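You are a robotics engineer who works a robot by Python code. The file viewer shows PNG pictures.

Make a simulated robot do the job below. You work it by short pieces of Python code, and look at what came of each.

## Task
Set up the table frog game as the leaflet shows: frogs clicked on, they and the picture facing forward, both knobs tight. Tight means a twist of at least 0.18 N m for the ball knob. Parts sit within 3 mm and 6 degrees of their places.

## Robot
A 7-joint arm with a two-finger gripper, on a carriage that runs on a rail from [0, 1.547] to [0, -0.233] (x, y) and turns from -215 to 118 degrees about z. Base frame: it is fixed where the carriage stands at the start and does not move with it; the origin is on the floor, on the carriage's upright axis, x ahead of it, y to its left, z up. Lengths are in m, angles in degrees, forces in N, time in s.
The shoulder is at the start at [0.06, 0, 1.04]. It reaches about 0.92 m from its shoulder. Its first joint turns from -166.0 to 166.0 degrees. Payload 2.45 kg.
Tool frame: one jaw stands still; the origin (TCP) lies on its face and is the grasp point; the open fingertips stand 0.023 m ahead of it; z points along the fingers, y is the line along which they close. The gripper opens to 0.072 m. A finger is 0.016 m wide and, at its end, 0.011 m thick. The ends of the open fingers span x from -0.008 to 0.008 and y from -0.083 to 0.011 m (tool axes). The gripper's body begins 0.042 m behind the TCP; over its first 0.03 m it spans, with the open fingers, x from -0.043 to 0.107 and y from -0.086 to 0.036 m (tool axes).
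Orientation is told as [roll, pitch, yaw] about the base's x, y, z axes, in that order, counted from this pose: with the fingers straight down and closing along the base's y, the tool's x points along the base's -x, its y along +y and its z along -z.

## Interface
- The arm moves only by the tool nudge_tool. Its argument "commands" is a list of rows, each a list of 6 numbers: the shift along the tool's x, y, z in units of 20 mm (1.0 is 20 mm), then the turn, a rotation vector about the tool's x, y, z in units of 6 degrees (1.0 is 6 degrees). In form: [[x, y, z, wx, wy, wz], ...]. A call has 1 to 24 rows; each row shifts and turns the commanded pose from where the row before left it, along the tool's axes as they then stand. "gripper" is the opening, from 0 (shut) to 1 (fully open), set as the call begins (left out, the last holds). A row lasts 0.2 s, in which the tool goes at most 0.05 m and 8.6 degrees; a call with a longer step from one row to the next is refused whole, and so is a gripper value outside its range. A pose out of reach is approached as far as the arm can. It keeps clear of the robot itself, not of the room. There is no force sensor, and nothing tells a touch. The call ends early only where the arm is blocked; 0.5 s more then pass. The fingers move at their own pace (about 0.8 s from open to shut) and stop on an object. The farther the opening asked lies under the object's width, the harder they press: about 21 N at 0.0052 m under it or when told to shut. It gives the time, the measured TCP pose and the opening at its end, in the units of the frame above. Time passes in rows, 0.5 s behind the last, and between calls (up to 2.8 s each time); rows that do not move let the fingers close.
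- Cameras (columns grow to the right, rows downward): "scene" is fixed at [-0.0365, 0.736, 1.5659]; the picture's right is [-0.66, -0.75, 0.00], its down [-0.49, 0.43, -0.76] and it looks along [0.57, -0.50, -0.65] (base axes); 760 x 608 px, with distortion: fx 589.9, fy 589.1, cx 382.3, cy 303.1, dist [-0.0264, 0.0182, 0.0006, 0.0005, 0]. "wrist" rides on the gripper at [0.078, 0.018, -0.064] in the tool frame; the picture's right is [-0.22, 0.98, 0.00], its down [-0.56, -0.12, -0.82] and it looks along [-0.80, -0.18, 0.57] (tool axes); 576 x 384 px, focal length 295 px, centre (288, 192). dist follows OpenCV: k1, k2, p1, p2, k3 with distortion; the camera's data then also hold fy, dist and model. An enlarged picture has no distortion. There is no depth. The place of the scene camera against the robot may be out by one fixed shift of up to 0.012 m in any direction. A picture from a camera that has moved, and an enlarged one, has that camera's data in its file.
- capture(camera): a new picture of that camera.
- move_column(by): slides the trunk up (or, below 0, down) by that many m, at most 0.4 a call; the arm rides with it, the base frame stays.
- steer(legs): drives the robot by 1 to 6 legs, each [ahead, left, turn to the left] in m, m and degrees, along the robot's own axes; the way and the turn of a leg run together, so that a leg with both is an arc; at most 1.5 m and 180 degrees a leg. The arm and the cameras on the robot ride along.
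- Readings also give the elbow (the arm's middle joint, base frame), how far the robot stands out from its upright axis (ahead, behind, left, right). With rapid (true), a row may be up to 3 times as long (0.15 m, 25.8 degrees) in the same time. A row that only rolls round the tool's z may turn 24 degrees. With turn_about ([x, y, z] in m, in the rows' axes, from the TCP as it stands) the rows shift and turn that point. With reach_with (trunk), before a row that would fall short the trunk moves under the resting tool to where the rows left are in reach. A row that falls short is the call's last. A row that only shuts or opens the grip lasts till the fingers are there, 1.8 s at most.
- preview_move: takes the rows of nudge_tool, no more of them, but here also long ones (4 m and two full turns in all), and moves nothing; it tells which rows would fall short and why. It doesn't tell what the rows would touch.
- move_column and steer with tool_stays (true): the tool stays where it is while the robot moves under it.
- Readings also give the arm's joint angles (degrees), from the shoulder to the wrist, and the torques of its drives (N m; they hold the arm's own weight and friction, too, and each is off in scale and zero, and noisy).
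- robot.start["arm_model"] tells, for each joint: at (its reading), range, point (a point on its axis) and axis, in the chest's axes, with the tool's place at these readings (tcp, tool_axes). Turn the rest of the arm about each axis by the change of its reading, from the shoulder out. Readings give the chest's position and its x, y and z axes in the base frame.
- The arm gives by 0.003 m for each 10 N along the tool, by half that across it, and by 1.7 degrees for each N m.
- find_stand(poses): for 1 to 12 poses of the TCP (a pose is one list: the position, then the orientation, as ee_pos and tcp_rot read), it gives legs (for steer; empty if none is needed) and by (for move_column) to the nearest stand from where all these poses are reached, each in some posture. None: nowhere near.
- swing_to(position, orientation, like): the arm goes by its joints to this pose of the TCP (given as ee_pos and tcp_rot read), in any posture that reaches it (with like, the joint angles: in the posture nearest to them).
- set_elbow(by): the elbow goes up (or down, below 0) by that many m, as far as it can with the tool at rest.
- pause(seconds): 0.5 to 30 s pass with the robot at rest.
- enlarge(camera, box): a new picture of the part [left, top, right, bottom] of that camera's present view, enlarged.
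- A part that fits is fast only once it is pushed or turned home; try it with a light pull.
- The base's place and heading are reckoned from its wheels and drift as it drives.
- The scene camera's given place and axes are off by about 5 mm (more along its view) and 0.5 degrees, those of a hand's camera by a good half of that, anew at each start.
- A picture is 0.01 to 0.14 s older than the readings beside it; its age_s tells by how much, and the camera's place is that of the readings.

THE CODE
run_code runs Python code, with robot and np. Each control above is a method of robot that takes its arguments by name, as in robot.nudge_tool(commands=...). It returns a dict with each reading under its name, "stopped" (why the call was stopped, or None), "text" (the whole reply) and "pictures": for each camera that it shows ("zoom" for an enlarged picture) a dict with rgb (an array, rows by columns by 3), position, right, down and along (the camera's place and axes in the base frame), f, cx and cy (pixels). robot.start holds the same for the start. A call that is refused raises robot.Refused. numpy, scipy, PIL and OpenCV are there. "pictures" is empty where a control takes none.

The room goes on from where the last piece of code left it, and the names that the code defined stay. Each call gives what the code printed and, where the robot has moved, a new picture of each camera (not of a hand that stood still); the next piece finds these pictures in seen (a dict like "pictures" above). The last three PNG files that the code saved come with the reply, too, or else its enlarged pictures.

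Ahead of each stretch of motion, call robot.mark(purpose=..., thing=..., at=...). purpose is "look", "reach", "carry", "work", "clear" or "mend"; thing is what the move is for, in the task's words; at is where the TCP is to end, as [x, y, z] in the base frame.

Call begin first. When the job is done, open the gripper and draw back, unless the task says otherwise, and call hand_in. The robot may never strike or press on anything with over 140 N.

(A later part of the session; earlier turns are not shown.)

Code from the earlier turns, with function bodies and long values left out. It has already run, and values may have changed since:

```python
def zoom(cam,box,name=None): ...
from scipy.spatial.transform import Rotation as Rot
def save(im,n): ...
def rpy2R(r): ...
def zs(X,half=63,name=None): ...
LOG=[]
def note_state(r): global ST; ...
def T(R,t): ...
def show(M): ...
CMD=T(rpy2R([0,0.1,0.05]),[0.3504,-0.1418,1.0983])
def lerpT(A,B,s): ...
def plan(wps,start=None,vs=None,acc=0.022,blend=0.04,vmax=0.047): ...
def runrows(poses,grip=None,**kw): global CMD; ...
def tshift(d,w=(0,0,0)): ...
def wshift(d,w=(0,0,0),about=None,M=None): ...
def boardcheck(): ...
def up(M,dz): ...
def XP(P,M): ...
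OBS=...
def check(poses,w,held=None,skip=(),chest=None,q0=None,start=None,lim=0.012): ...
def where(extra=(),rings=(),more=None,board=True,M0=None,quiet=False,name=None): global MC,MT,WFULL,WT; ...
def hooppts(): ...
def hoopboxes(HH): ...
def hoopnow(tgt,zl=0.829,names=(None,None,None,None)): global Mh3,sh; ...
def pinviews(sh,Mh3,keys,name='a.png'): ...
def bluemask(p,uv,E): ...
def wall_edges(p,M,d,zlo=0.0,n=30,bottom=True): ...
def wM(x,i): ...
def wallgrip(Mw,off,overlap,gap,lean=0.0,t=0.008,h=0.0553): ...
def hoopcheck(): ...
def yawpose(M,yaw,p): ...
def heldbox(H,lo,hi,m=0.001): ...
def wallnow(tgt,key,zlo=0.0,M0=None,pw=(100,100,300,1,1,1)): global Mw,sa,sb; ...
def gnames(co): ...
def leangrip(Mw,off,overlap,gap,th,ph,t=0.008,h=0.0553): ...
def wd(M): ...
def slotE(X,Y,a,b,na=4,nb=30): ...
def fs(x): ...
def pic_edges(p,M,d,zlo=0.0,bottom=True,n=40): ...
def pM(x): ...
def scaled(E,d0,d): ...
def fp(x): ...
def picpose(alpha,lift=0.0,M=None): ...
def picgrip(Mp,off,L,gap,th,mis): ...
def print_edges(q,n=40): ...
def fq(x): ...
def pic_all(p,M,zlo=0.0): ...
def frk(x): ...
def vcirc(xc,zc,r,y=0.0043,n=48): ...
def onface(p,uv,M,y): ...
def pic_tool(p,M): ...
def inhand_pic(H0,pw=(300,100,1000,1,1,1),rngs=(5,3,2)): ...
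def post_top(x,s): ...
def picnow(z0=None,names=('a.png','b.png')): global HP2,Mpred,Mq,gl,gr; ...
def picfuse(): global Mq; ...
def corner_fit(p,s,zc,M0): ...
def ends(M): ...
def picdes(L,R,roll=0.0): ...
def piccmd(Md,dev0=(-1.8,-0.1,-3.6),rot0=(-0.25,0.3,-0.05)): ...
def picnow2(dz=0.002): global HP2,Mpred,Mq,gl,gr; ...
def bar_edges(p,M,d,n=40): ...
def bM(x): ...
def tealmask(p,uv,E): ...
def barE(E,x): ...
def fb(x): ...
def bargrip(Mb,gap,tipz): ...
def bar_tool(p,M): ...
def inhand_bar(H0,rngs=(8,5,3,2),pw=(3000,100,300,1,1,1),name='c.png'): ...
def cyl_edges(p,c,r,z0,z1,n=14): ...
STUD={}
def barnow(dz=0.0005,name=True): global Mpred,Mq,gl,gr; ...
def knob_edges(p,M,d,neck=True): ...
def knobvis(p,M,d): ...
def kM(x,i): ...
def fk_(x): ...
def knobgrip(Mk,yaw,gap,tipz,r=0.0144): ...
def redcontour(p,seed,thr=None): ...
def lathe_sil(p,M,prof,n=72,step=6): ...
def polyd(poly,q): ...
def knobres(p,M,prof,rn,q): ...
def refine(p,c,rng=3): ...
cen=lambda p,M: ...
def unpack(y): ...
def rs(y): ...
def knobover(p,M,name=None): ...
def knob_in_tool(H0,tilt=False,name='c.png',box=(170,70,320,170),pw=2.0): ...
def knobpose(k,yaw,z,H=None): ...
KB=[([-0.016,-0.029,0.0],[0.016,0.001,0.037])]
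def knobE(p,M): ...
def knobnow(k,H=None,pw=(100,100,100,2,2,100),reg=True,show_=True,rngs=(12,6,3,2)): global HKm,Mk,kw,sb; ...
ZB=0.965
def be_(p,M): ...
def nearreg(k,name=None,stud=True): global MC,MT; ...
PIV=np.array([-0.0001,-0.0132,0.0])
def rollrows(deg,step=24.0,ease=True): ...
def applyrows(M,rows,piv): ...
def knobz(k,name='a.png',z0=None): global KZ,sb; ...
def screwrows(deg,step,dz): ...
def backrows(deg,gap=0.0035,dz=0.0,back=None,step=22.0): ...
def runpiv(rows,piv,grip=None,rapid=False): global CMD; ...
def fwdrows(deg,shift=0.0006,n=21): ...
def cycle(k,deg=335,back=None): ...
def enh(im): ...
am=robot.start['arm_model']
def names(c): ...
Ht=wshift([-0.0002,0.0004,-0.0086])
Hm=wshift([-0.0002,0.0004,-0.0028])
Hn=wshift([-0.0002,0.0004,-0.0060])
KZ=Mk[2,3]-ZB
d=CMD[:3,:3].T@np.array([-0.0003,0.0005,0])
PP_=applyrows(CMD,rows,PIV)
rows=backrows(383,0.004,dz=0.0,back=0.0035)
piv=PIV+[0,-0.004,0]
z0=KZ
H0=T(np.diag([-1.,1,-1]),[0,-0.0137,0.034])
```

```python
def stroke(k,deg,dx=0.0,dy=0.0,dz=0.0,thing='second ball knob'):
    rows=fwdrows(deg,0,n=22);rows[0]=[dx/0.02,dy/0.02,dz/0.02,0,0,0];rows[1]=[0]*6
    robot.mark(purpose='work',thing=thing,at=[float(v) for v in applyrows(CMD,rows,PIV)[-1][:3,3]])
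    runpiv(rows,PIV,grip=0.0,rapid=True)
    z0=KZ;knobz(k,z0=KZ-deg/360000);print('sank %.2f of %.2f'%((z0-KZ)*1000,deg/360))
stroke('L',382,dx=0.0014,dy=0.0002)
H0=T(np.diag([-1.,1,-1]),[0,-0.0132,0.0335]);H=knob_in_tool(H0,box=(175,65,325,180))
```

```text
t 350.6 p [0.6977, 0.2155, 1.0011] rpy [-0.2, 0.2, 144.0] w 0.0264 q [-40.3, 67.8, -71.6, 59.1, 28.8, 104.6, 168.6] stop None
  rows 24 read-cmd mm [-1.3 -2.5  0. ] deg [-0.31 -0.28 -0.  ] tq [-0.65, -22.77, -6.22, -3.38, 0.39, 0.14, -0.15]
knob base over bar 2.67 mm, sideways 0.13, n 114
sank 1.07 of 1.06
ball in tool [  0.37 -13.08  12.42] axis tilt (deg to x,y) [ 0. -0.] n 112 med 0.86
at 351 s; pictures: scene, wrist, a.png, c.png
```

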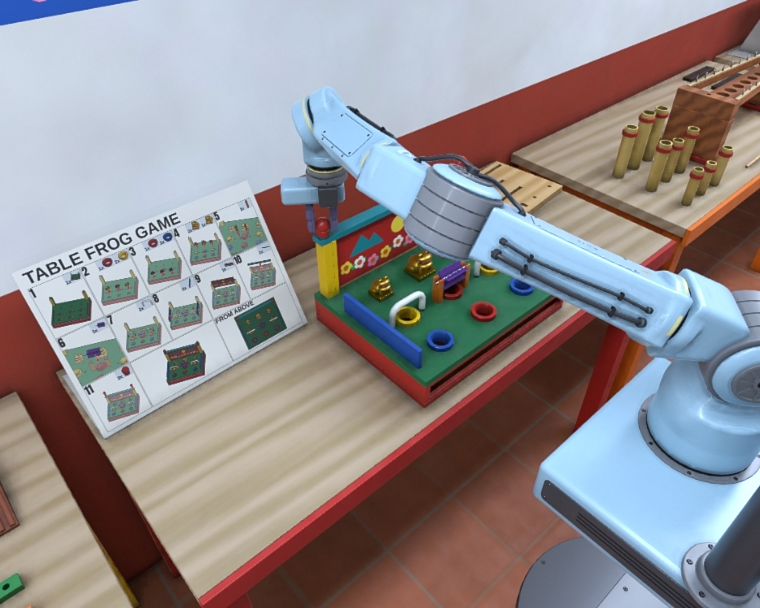

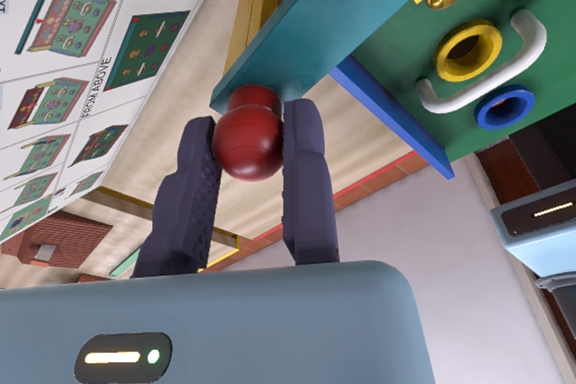

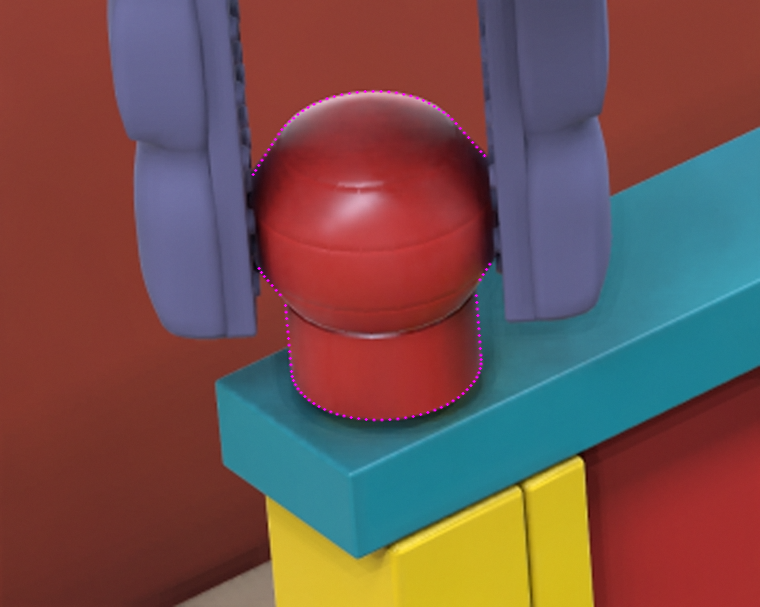

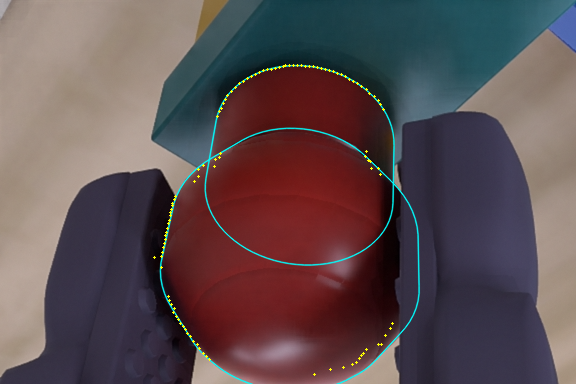

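```python
def windback(k,deg,thing='second ball knob'):
    rows=backrows(deg,0.004,dz=0.0,back=0.0033);piv=PIV+[0,-0.004,0]
    robot.mark(purpose='reach',thing=thing,at=[float(v) for v in applyrows(CMD,rows,piv)[-1][:3,3]])
    runpiv(rows,piv,grip=0.037,rapid=True)
    z0=KZ;knobz(k,name=None);assert abs(KZ-z0)<0.0003
    H=knob_in_tool(T(np.diag([-1.,1,-1]),[0,-0.0138,0.0335]),box=(175,65,325,180),name='c.png');return XP(np.array([[0,0,0.0206]]),H)[0]
cb=windback('L',382)
assert abs(cb[0])<0.002 and -0.016<cb[1]<-0.013 and 0.010<cb[2]<0.016
stroke('L',382,dx=float(np.clip(cb[0]*0.6,-0.001,0.001)),dy=float(np.clip(cb[1]+0.0136,-0.0012,0)))
```

```text
t 355.9 p [0.7015, 0.2129, 1.0015] rpy [0.1, -0.1, 166.2] w 0.0367 q [-7.5, 53.4, 16.5, 57.3, -38.4, 84.2, -168.4] stop None
  rows 23 read-cmd mm [-1.9 -2.3  0.4] deg [-0.42  0.12  0.2 ] tq [-1.27, -23.98, 2.07, -7.16, 0.27, -0.07, -0.08]
knob base over bar 2.67 mm, sideways 0.16, n 152
ball in tool [  0.14 -13.91  11.77] axis tilt (deg to x,y) [ 0. -0.] n 106 med 0.29
t 361.4 p [0.6974, 0.2173, 1.0] rpy [0.0, 0.0, 143.7] w 0.0262 q [-40.5, 68.8, -73.5, 59.0, 29.8, 106.2, 167.6] stop None
  rows 24 read-cmd mm [-1.6 -0.3 -0. ] deg [-0.35  0.   -0.3 ] tq [-1.34, -22.32, -6.38, -4.35, 0.54, 0.09, -0.04]
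knob base over bar 1.62 mm, sideways 0.09, n 115
sank 1.06 of 1.06
at 361 s; pictures: scene, wrist, c.png, a.png
```

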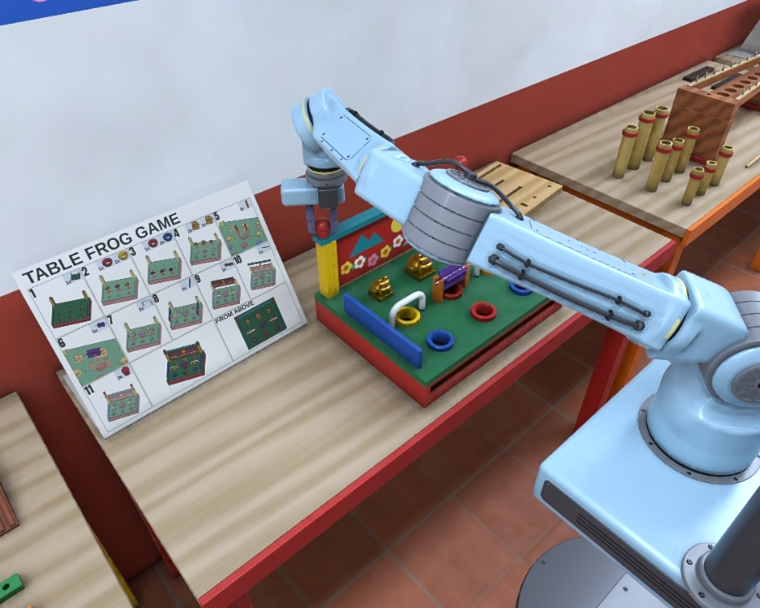

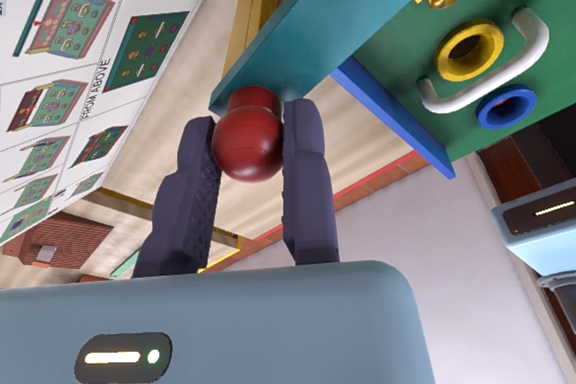

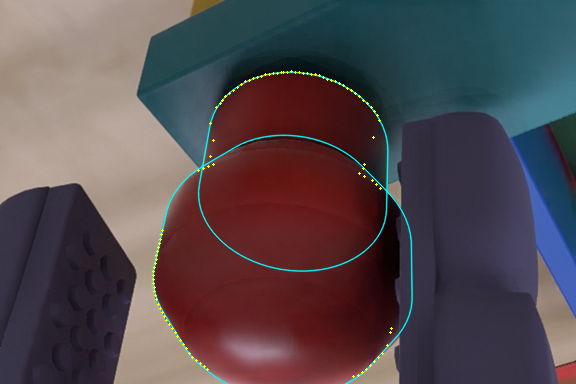

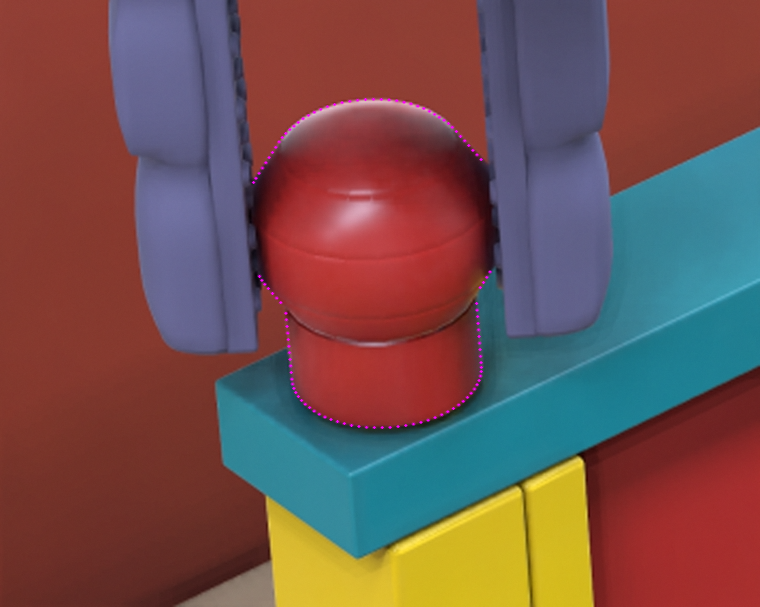

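```python
cb=windback('L',382)
assert abs(cb[0])<0.002 and -0.016<cb[1]<-0.013 and 0.009<cb[2]<0.016
stroke('L',335,dx=float(np.clip(cb[0]*0.6,-0.001,0.001)),dy=float(np.clip(cb[1]+0.0136,-0.0012,0)),dz=float(np.clip(cb[2]-0.0125,-0.002,0)))
print(ST["joints allow a turn about the tool's z of"])
ref1=[zoom('wrist',[210,85,290,185])['rgb'],zoom('wrist',[215,95,285,140])['rgb']]
save(np.vstack([enh(r_) for r_ in ref1]),'b.png')
```

```text
t 366.5 p [0.7023, 0.2134, 0.9991] rpy [0.1, 0.1, 166.2] w 0.0367 q [-7.3, 53.3, 16.9, 57.9, -38.4, 83.5, -167.9] stop None
  rows 23 read-cmd mm [-1.1 -1.4 -0.9] deg [-0.47 -0.07  0.2 ] tq [-0.86, -23.48, 1.83, -7.42, 0.26, -0.04, -0.06]
knob base over bar 1.63 mm, sideways 0.21, n 152
ball in tool [  0.82 -13.68  10.35] axis tilt (deg to x,y) [ 0. -0.] n 113 med 0.38
t 371.7 p [0.7083, 0.2142, 1.0001] rpy [0.2, 0.2, -169.0] w 0.0267 q [-35.9, 64.3, -59.7, 55.0, 21.0, 99.5, 128.8] stop None
  rows 24 read-cmd mm [-1.3 -0.5 -1. ] deg [-0.51 -0.23 -0.  ] tq [0.74, -25.12, -6.94, -5.51, 0.09, -0.19, 0.06]
knob base over bar 0.76 mm, sideways 0.29, n 90
sank 0.87 of 0.93
[90.0, -340.0]
at 372 s; pictures: scene, wrist, c.png, a.png, b.png
```

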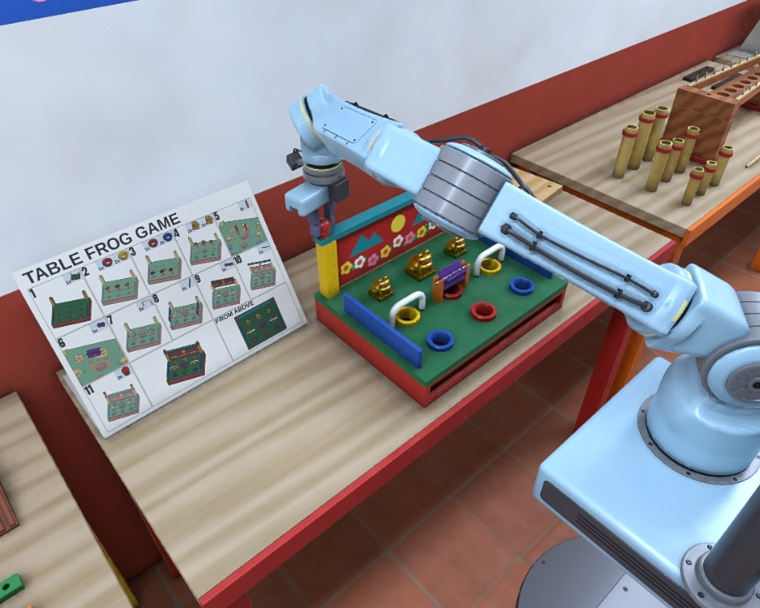

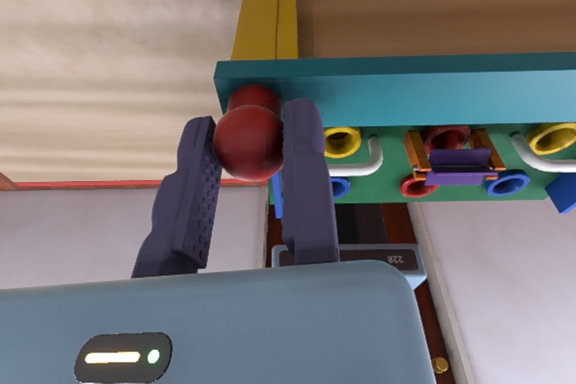

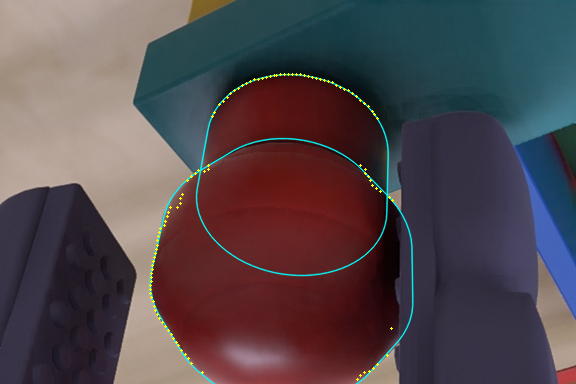

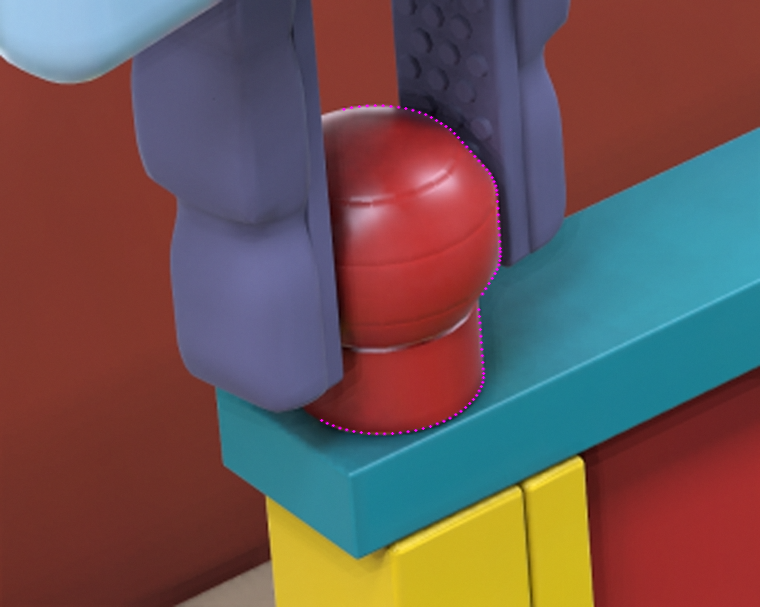

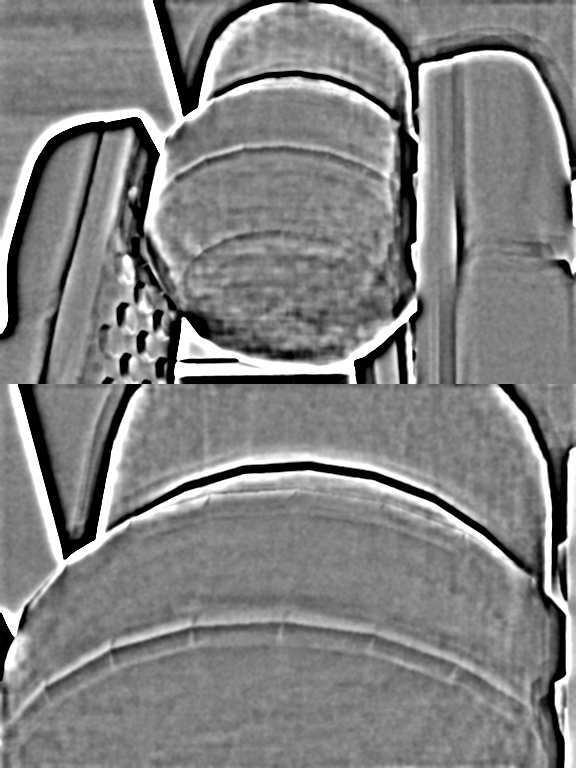

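```python
rows=[[0,-0.0017/0.02,0,0,0,3/6]]+[[0,0,0,0,0,v/6] for v in (6,6,3.5,1.5,1.0)]
piv=PIV+[0,0.0015,0]
robot.mark(purpose='work',thing='second ball knob',at=[float(v) for v in applyrows(CMD,rows,piv)[-1][:3,3]])
r=runpiv(rows,piv)
ref2=[zoom('wrist',[210,85,290,185])['rgb'],zoom('wrist',[215,95,285,140])['rgb']]
save(np.vstack([enh(ref1[1]),enh(ref2[1])]),'a.png');knobz('L',name='b.png');where(extra=KB)
```

```text
t 373.1 p [0.704, 0.2148, 1.0019] rpy [0.3, 0.1, 170.5] w 0.0267 q [-38.0, 66.2, -66.2, 56.4, 24.9, 102.6, 145.4] stop None
  rows 6 read-cmd mm [-1.  -1.4  0.8] deg [-0.66 -0.05  0.5 ] tq [-2.17, -23.38, -6.21, -4.28, 0.58, 0.8, 0.12]
knob base over bar 0.76 mm, sideways 0.26, n 110
n 375 rms 0.40
tool W [ 699.62  212.59 1000.5     0.14    0.03  170.46] true-cmd [-0.57 -3.66 -0.6 ] [-0.49 -0.01  0.46] sd [0.04 0.06 0.06 0.02 0.01 0.01]
at 373 s; pictures: scene, wrist, a.png, b.png
```

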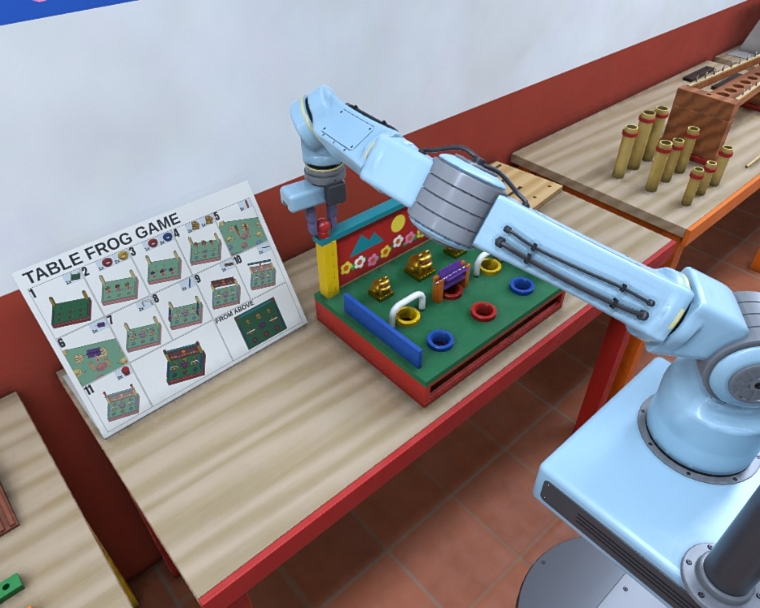

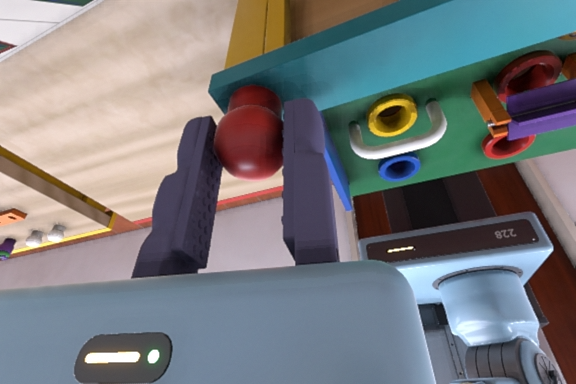

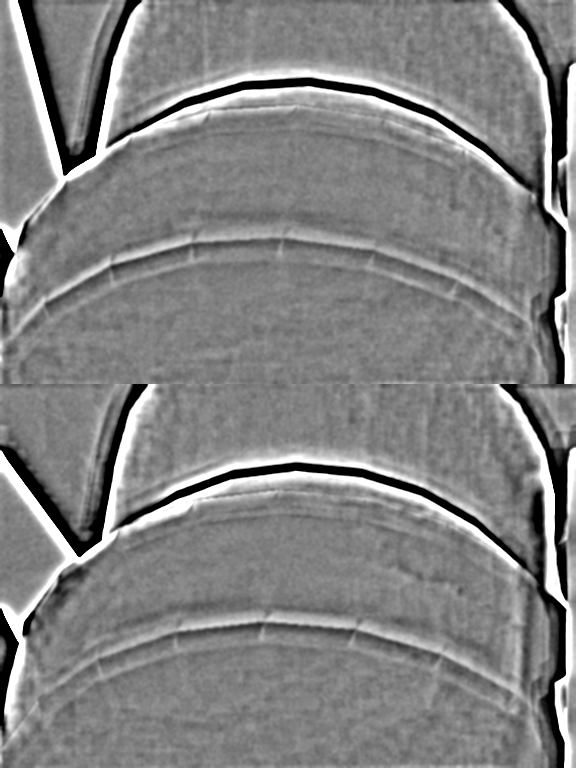

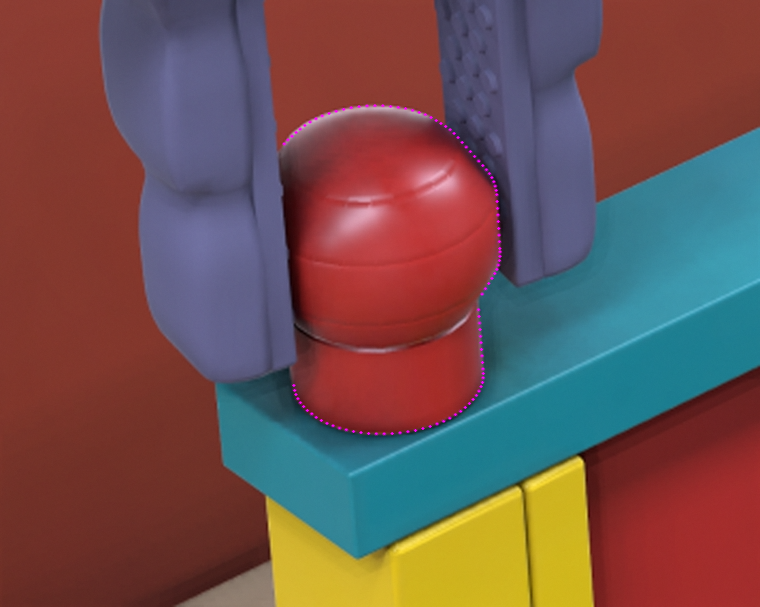

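```python
Qs=np.array([l['joint angles'] for l in LOG]);TQ=np.array([l['joint torques'] for l in LOG]);dQ=np.vstack([np.zeros(7),np.diff(Qs,axis=0)])
def links(q):
    # frames of the links by product of exponentials
    Ms=[];M=np.eye(4);ps=[];ax=[]
    for j in range(7):
        a=np.array(am['axis'][j],float);a/=np.linalg.norm(a);p=np.array(am['point'][j],float)
        ps.append(M[:3,:3]@p+M[:3,3]);ax.append(M[:3,:3]@a)
        R=Rot.from_rotvec(a*np.radians(q[j]-am['at'][j])).as_matrix();M=M@T(R,p-R@p);Ms.append(M)
    return Ms,np.array(ps),np.array(ax)
def regr(q):
    Ms,ps,ax=links(q);Y=np.zeros((7,28));g=np.array([0,0,9.81])
    for i in range(7):
        o=Ms[i][:3,:3]@np.array(am['point'][i])+Ms[i][:3,3]
        for j in range(i+1):
            Y[j,4*i]=ax[j]@np.cross(o-ps[j],g)
            for k in range(3): Y[j,4*i+1+k]=ax[j]@np.cross(Ms[i][:3,k],g)
    return Y
Ys=np.array([regr(q_) for q_ in Qs]);good=np.arange(len(Qs))<158;pred=np.zeros_like(TQ);sds=[]
for j in range(7):
    sg=np.tanh(dQ[:,j]/0.3)
    A=np.c_[Ys[:,j],np.ones(len(Qs)),sg];w=good*1.0
    for it in range(8):
        x=np.linalg.solve((A*w[:,None]).T@A+1e-4*np.eye(A.shape[1]),(A*w[:,None]).T@TQ[:,j]);res=TQ[:,j]-A@x;s=1.48*np.median(abs(res[good]));w=good/(1+(res/(2.5*s))**2)
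    pred[:,j]=A[:,:-1]@x[:-1];sds.append(s)
    sm=good&(abs(dQ[:,j])>0.25)&(abs(dQ[:,j])<3)
    print(j+1,'sd %.3f zero %.3f dir %.3f'%(s,x[-2],x[-1]),'small moves n',sm.sum(),'dir %.3f'%np.median(((TQ[:,j]-pred[:,j])*np.sign(dQ[:,j]))[sm]))
for i in range(168,len(LOG)):
    Ms,ps,ax=links(Qs[i]);Rt=Ms[6][:3,:3]@np.array(am['tool_axes']).T;c=Ms[6][:3,:3]@np.array(am['tcp'])+Ms[6][:3,3]+Rt@[0,-0.0132,0.013]
    J=np.array([np.r_[Rt.T@np.cross(ax[j],c-ps[j]),ax[j]@Rt[:,2]] for j in range(7)]);S_=np.array(sds)
    w_,*_=np.linalg.lstsq(J/S_[:,None],(TQ[i]-pred[i])/S_,rcond=None);sd=np.sqrt(np.diag(np.linalg.inv((J/S_[:,None]).T@(J/S_[:,None]))))
    print(i,LOG[i]['clock'],LOG[i]['grip_width'],'F tool',w_[:3].round(1),'Mz %.3f'%w_[3],'sd',sd.round(2),'t7 %.2f'%(TQ[i]-pred[i])[6])
```

```text
1 sd 0.336 zero -0.739 dir -0.053 small moves n 42 dir 0.081
2 sd 0.552 zero 1.485 dir 0.244 small moves n 68 dir 0.344
3 sd 0.206 zero 0.232 dir -0.005 small moves n 49 dir 0.008
4 sd 0.292 zero -0.251 dir -0.095 small moves n 44 dir -0.115
5 sd 0.045 zero 0.108 dir 0.007 small moves n 39 dir 0.012
6 sd 0.115 zero -0.338 dir -0.000 small moves n 72 dir 0.039
7 sd 0.046 zero -0.091 dir -0.000 small moves n 61 dir 0.011
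168 314.3 0.027 F tool [-1.3  2.4  2. ] Mz 0.125 sd [0.51 0.52 0.66 0.04] t7 0.12
169 315.9 0.027 F tool [-0.1 -1.8  3.7] Mz 0.164 sd [0.23 0.69 0.66 0.04] t7 0.16
170 316.7 0.027 F tool [ 0.4 -1.2  0.7] Mz 0.217 sd [0.21 0.7  0.66 0.04] t7 0.22
171 317.2 0.027 F tool [ 0.5 -0.3  1.1] Mz 0.130 sd [0.21 0.7  0.66 0.04] t7 0.15
172 317.7 0.027 F tool [0.9 2.4 2.3] Mz 0.146 sd [0.21 0.7  0.66 0.04] t7 0.16
173 319.0 0.027 F tool [-2.1 -6.7  0.9] Mz 0.225 sd [0.23 0.69 0.66 0.04] t7 0.19
174 322.0 0.0436 F tool [ 0.2 -0.8  0.3] Mz 0.031 sd [0.51 0.47 0.7  0.04] t7 0.04
175 327.3 0.0436 F tool [ 0.   0.1 -1. ] Mz 0.011 sd [0.43 0.48 1.01 0.04] t7 -0.02
176 328.2 0.0436 F tool [ 0.8 -0.5  1. ] Mz 0.023 sd [0.43 0.48 1.01 0.04] t7 0.04
177 328.9 0.0266 F tool [-0.2  0.3 -1.2] Mz -0.010 sd [0.43 0.48 1.02 0.04] t7 -0.03
178 333.6 0.0266 F tool [0.2 0.6 0.8] Mz -0.054 sd [0.38 0.59 0.66 0.04] t7 -0.06
179 334.2 0.0266 F tool [ 0.8 -0.6  0.6] Mz -0.006 sd [0.44 0.55 0.66 0.04] t7 0.01
180 334.9 0.0266 F tool [-1.5  0.2  6.1] Mz 0.064 sd [0.44 0.55 0.66 0.04] t7 0.03
181 340.1 0.0266 F tool [-6.8  3.3  0.3] Mz 0.092 sd [0.58 0.41 0.63 0.04] t7 -0.02
182 345.3 0.0366 F tool [ 1.3 -3.6  0.6] Mz -0.093 sd [0.56 0.46 0.67 0.04] t7 -0.07
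183 350.6 0.0264 F tool [-0.  -0.6  3.7] Mz -0.036 sd [0.6  0.39 0.62 0.04] t7 -0.06
184 355.9 0.0367 F tool [ 0.1 -0.4  0.9] Mz -0.003 sd [0.57 0.44 0.68 0.04] t7 0.01
185 361.4 0.0262 F tool [ 0.4 -1.9  3.3] Mz 0.034 sd [0.6  0.39 0.62 0.04] t7 0.05
186 366.5 0.0367 F tool [ 0.2 -0.2  1. ] Mz 0.036 sd [0.56 0.44 0.68 0.04] t7 0.03
187 371.7 0.0267 F tool [ 1.8  2.  -0.6] Mz 0.120 sd [0.67 0.24 0.64 0.04] t7 0.15
188 373.1 0.0267 F tool [-2.6 -1.4  0.8] Mz 0.262 sd [0.68 0.21 0.63 0.04] t7 0.21
at 373 s; pictures: none, as the robot has not moved
```

```python
rows=[[0,-0.0014/0.02,0,0,0,2/6]]+[[0,0,0,0,0,v/6] for v in (4,3,1.5,1.0)]
piv=PIV+[0,0.0028,0]
robot.mark(purpose='work',thing='second ball knob',at=[float(v) for v in applyrows(CMD,rows,piv)[-1][:3,3]])
r=runpiv(rows,piv)
def wrench(l):
    q=np.array(l['joint angles']);Y=regr(q);p=np.array([np.r_[Y[j],1]@XG[j] for j in range(7)])
    Ms,ps,ax=links(q);Rt=Ms[6][:3,:3]@np.array(am['tool_axes']).T;c=Ms[6][:3,:3]@np.array(am['tcp'])+Ms[6][:3,3]+Rt@[0,-0.0132,0.013]
    J=np.array([np.r_[Rt.T@np.cross(ax[j],c-ps[j]),ax[j]@Rt[:,2]] for j in range(7)]);S_=np.array(sds)
    return np.linalg.lstsq(J/S_[:,None],(np.array(l['joint torques'])-p)/S_,rcond=None)[0]
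XG=[]
for j in range(7):
    A=np.c_[Ys[:,j],np.ones(len(Qs))];XG.append(np.linalg.solve(A.T@A+1e-6*np.eye(29),A.T@pred[:,j]))
print(wrench(LOG[-2]).round(2),wrench(LOG[-1]).round(2))
ref3=[zoom('wrist',[210,85,290,185])['rgb'],zoom('wrist',[215,95,285,140])['rgb']]
save(np.vstack([enh(ref2[1]),enh(ref3[1])]),'a.png');knobz('L',name='b.png');where(extra=KB)
```

```text
t 374.3 p [0.7015, 0.2147, 1.001] rpy [0.3, 0.2, 158.9] w 0.0265 q [-38.8, 67.1, -68.9, 57.0, 26.5, 104.0, 155.4] stop None
  rows 5 read-cmd mm [-1.7 -3.5 -0.1] deg [-0.7  -0.08  0.4 ] tq [-5.04, -22.37, -4.68, -4.95, 1.28, 1.28, 0.1]
[-2.62 -1.36  0.81  0.26] [-4.85 -4.5   2.67  0.26]
knob base over bar 0.72 mm, sideways 0.18, n 110
n 375 rms 0.45
tool W [ 697.6   212.76 1000.29    0.25    0.02  158.96] true-cmd [-0.82 -5.41 -0.82] [-0.59  0.08  0.46] sd [0.04 0.1  0.07 0.03 0.01 0.02]
at 374 s; pictures: scene, wrist, a.png, b.png
```

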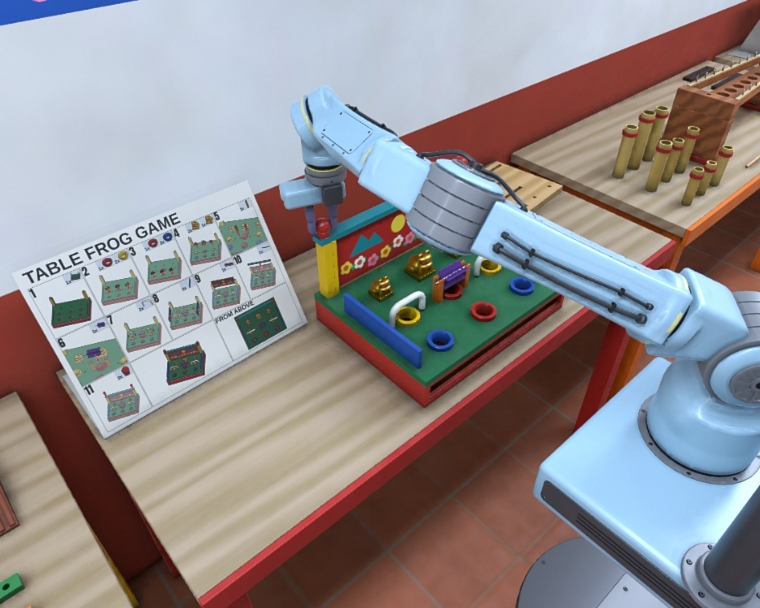

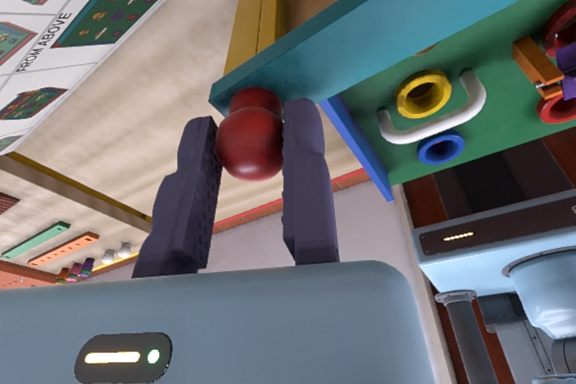

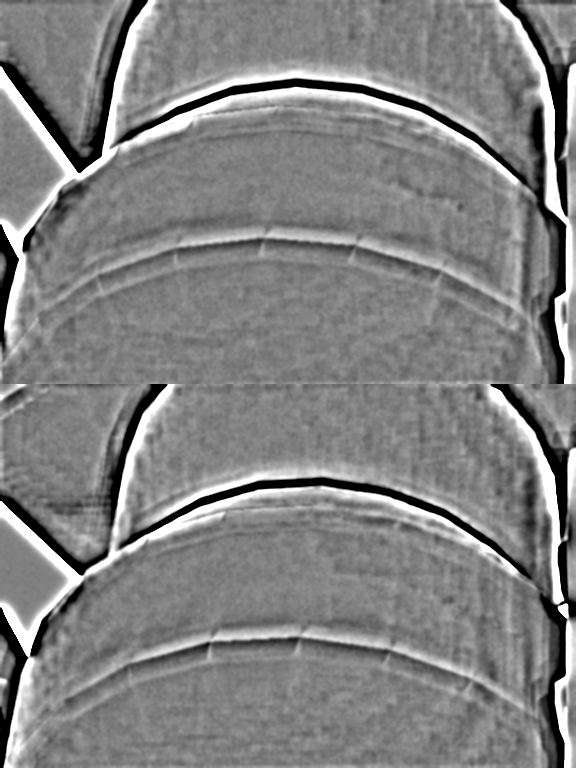

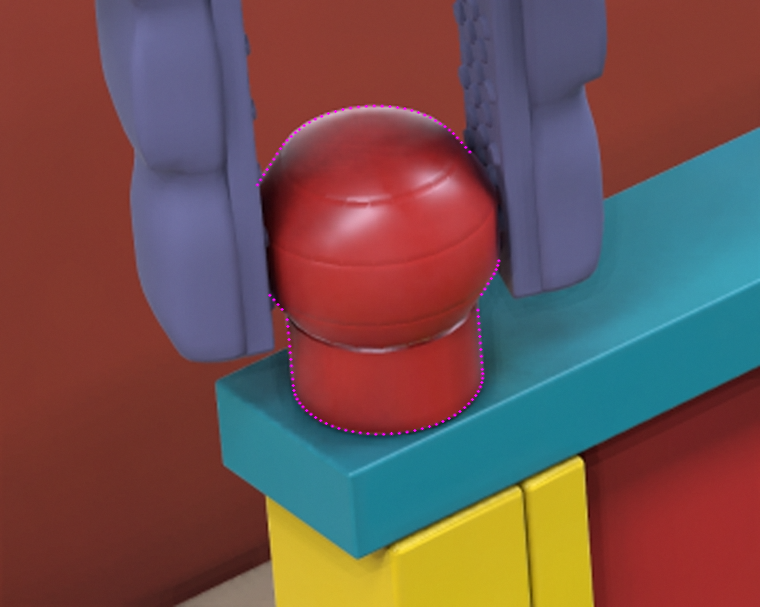

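```python
OBS['knob2']=(T(np.eye(3),np.r_[STUD['L'],ZB]),np.array([-0.0142,-0.0142,0]),np.array([0.0142,0.0142,0.035]))
Ra=tshift([0.0008,0.0026,0]);Rb=tshift([0.0008,0.0075,0])
W1=up(Rb,0.065);W2=T(rpy2R([0,0,-115]),[0.52,0.05,1.12])
P=plan([W1,W2],start=Rb,vs=[0.03,None],blend=[0.022])
check(P,0.05,start=Rb,lim=0.02)
seq=[Ra,Ra,lerpT(Ra,Rb,0.5),Rb]+P;print(len(seq))
for M in P[:5]: print(show(M))
assert len(seq)<=24
robot.mark(purpose='clear',thing='second ball knob',at=[float(v) for v in W2[:3,3]])
runrows(seq,0.05)
```

```text
15 rows; ik err 0.0001 q end [ 10.  17.  13. 100. -25.  74.  99.] min q4 53 min|q6| 74 q7 range 99.0 172.0
  close: [(('fix', 'knob2'), np.float64(-1.5), 0), (('fix', 'studL'), np.float64(13.7), 0), (('mov', 'knob2'), np.float64(15.8), 0), (('fix', 'topbar'), np.float64(16.7), 0)]
19
[ 701.22  210.9  1011.96   -0.33   -0.13  158.5 ]
[ 701.22  210.9  1039.64   -0.33   -0.13  158.5 ]
[ 696.4   206.62 1066.45   -0.32   -0.12  160.8 ]
[ 682.37  194.17 1071.67   -0.31   -0.09  167.5 ]
[ 666.01  179.64 1076.54   -0.28   -0.07  175.31]
t 378.7 p [0.5158, 0.0484, 1.1216] rpy [0.5, -0.1, -114.8] w 0.0495 q [-42.2, 24.5, -56.6, 101.2, 0.1, 77.8, 71.5] stop None
  rows 19 read-cmd mm [-4.2 -1.6  1.6] deg [-0.3  -0.41  0.2 ] tq [-0.81, -12.42, -3.49, -7.13, 0.13, 0.37, -0.06]
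at 379 s; pictures: scene, wrist
```

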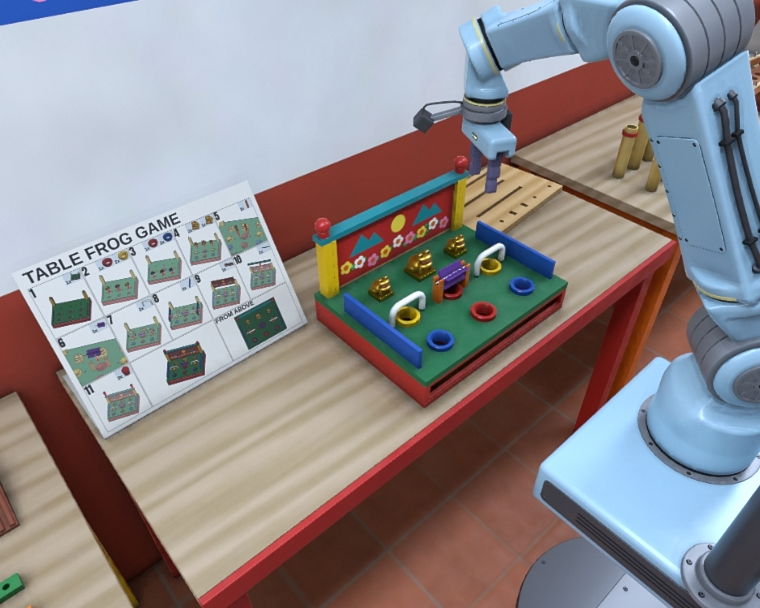

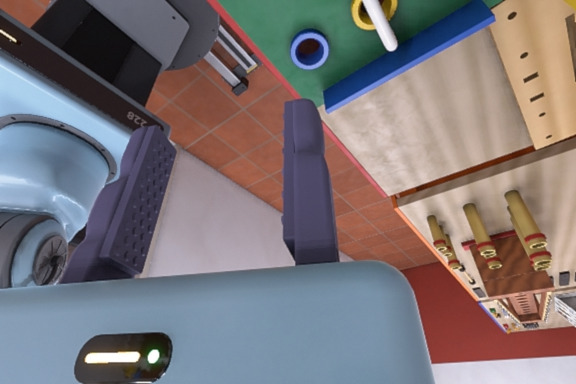

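```python
boardcheck()
KZ=0.0007;knobz('L',name=None);KZ=0.0005;knobz('R',name=None)
zoom('scene',[295,145,595,410],'a.png')
zoom('scene',[150,260,305,400],'b.png')
ims=[zs(np.r_[STUD[k],ZB+0.005],26)['rgb'] for k in 'LR']
save(np.hstack(ims),'c.png')
try: hoopcheck()
except Exception as e: print('hoopcheck',e)
```

```text
n 196 rms 0.32
board shift mm/deg [ 0.0814 -0.0743 -0.0153]
knob base over bar 0.72 mm, sideways 0.02, n 151
knob base over bar 0.51 mm, sideways 0.08, n 149
n 142 rms 0.40
part [544.52 161.79 815.02] [-0.03 -0.03 -0.06] moved [ 0.52 -0.21 -0.08 -0.03 -0.03 -0.06] sd [0.12 0.11 0.13 0.03 0.05 0.03]
n 151 rms 0.29
part [544.73 -67.81 815.09] [-0.01 -0.07 -0.17] moved [ 0.73  0.19 -0.01 -0.01 -0.07 -0.17] sd [0.08 0.11 0.09 0.02 0.03 0.01]
at 379 s; pictures: a.png, b.png, c.png
```

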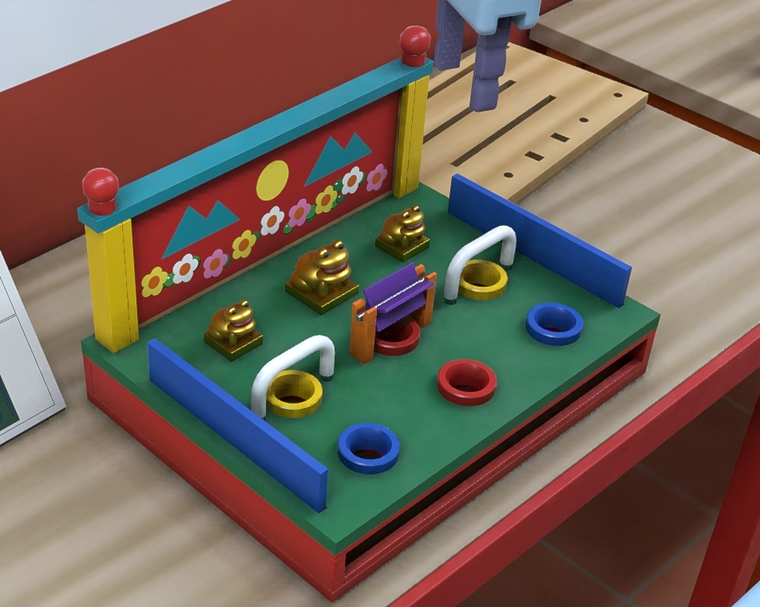

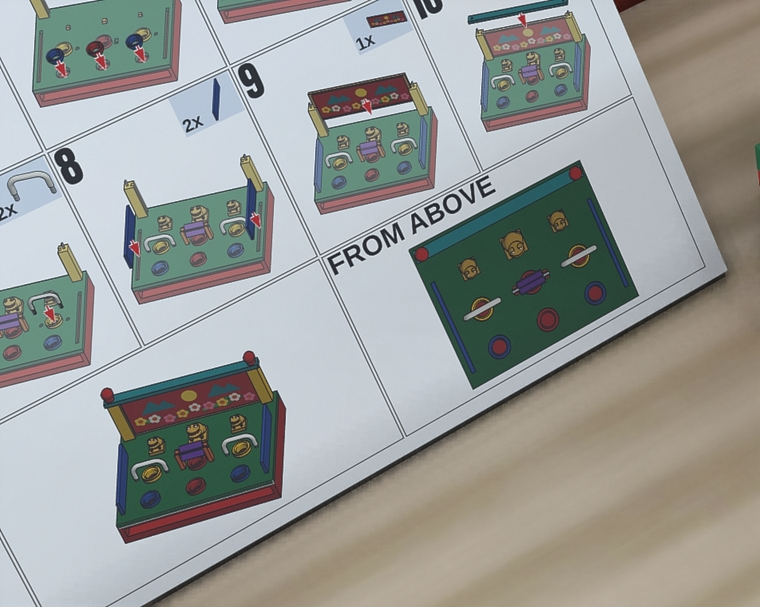

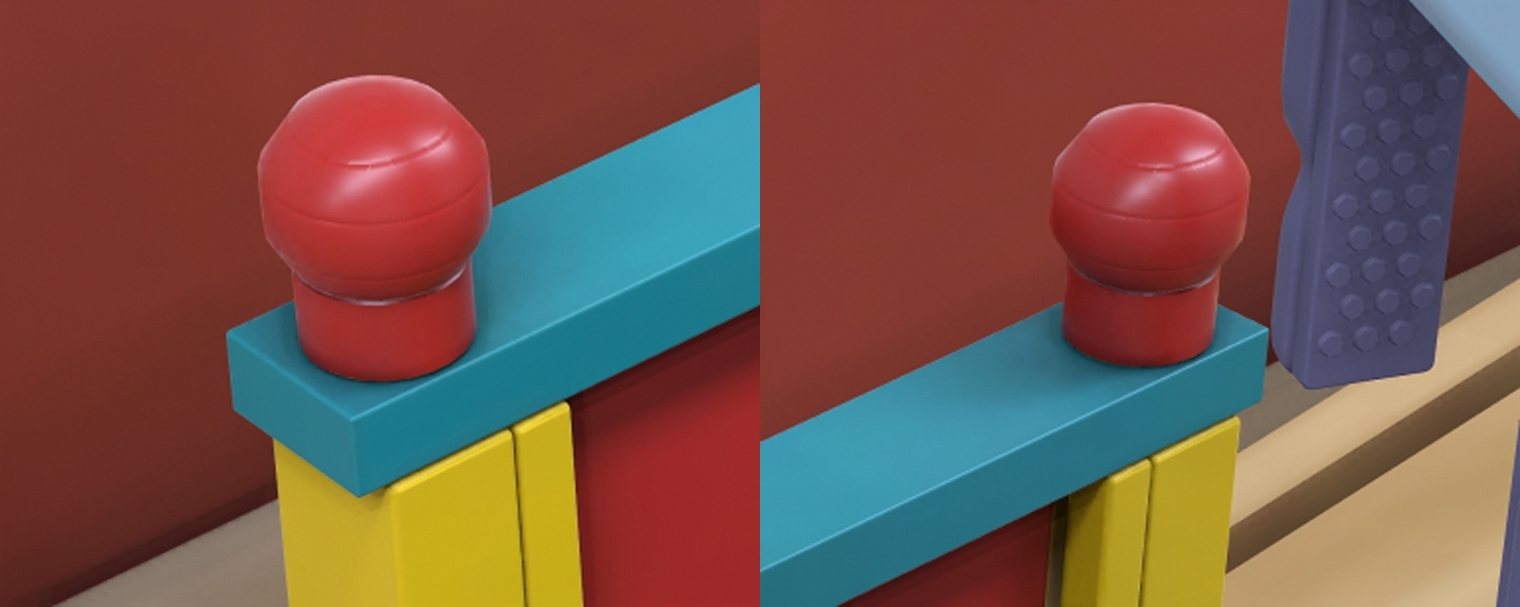

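```python
zoom('scene',[360,225,486,325],'a.png');zoom('scene',[385,260,545,365],'b.png');print(ST['grip_width'],ST['ee_pos'])
```

```text
0.0495 [0.5158, 0.0484, 1.1216]
at 379 s; pictures: a.png, b.png
```

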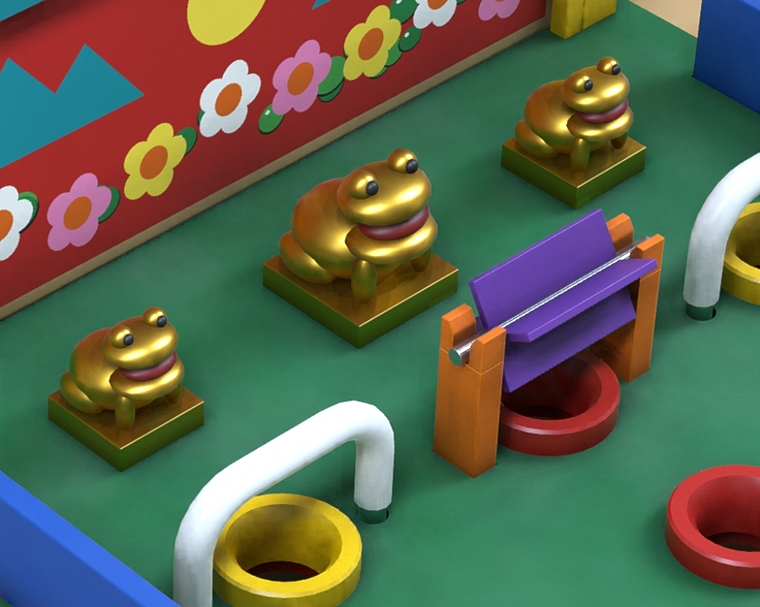

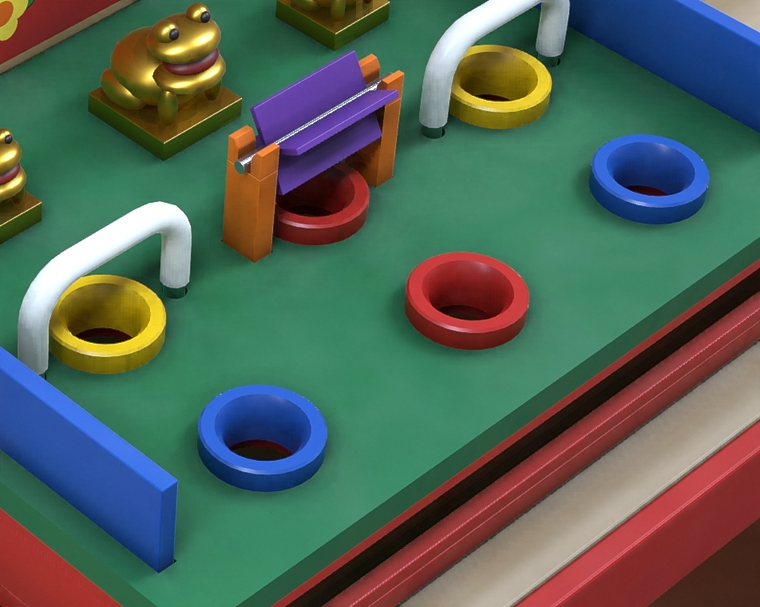

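Request:
hand_in()

```text
Handed in.
```

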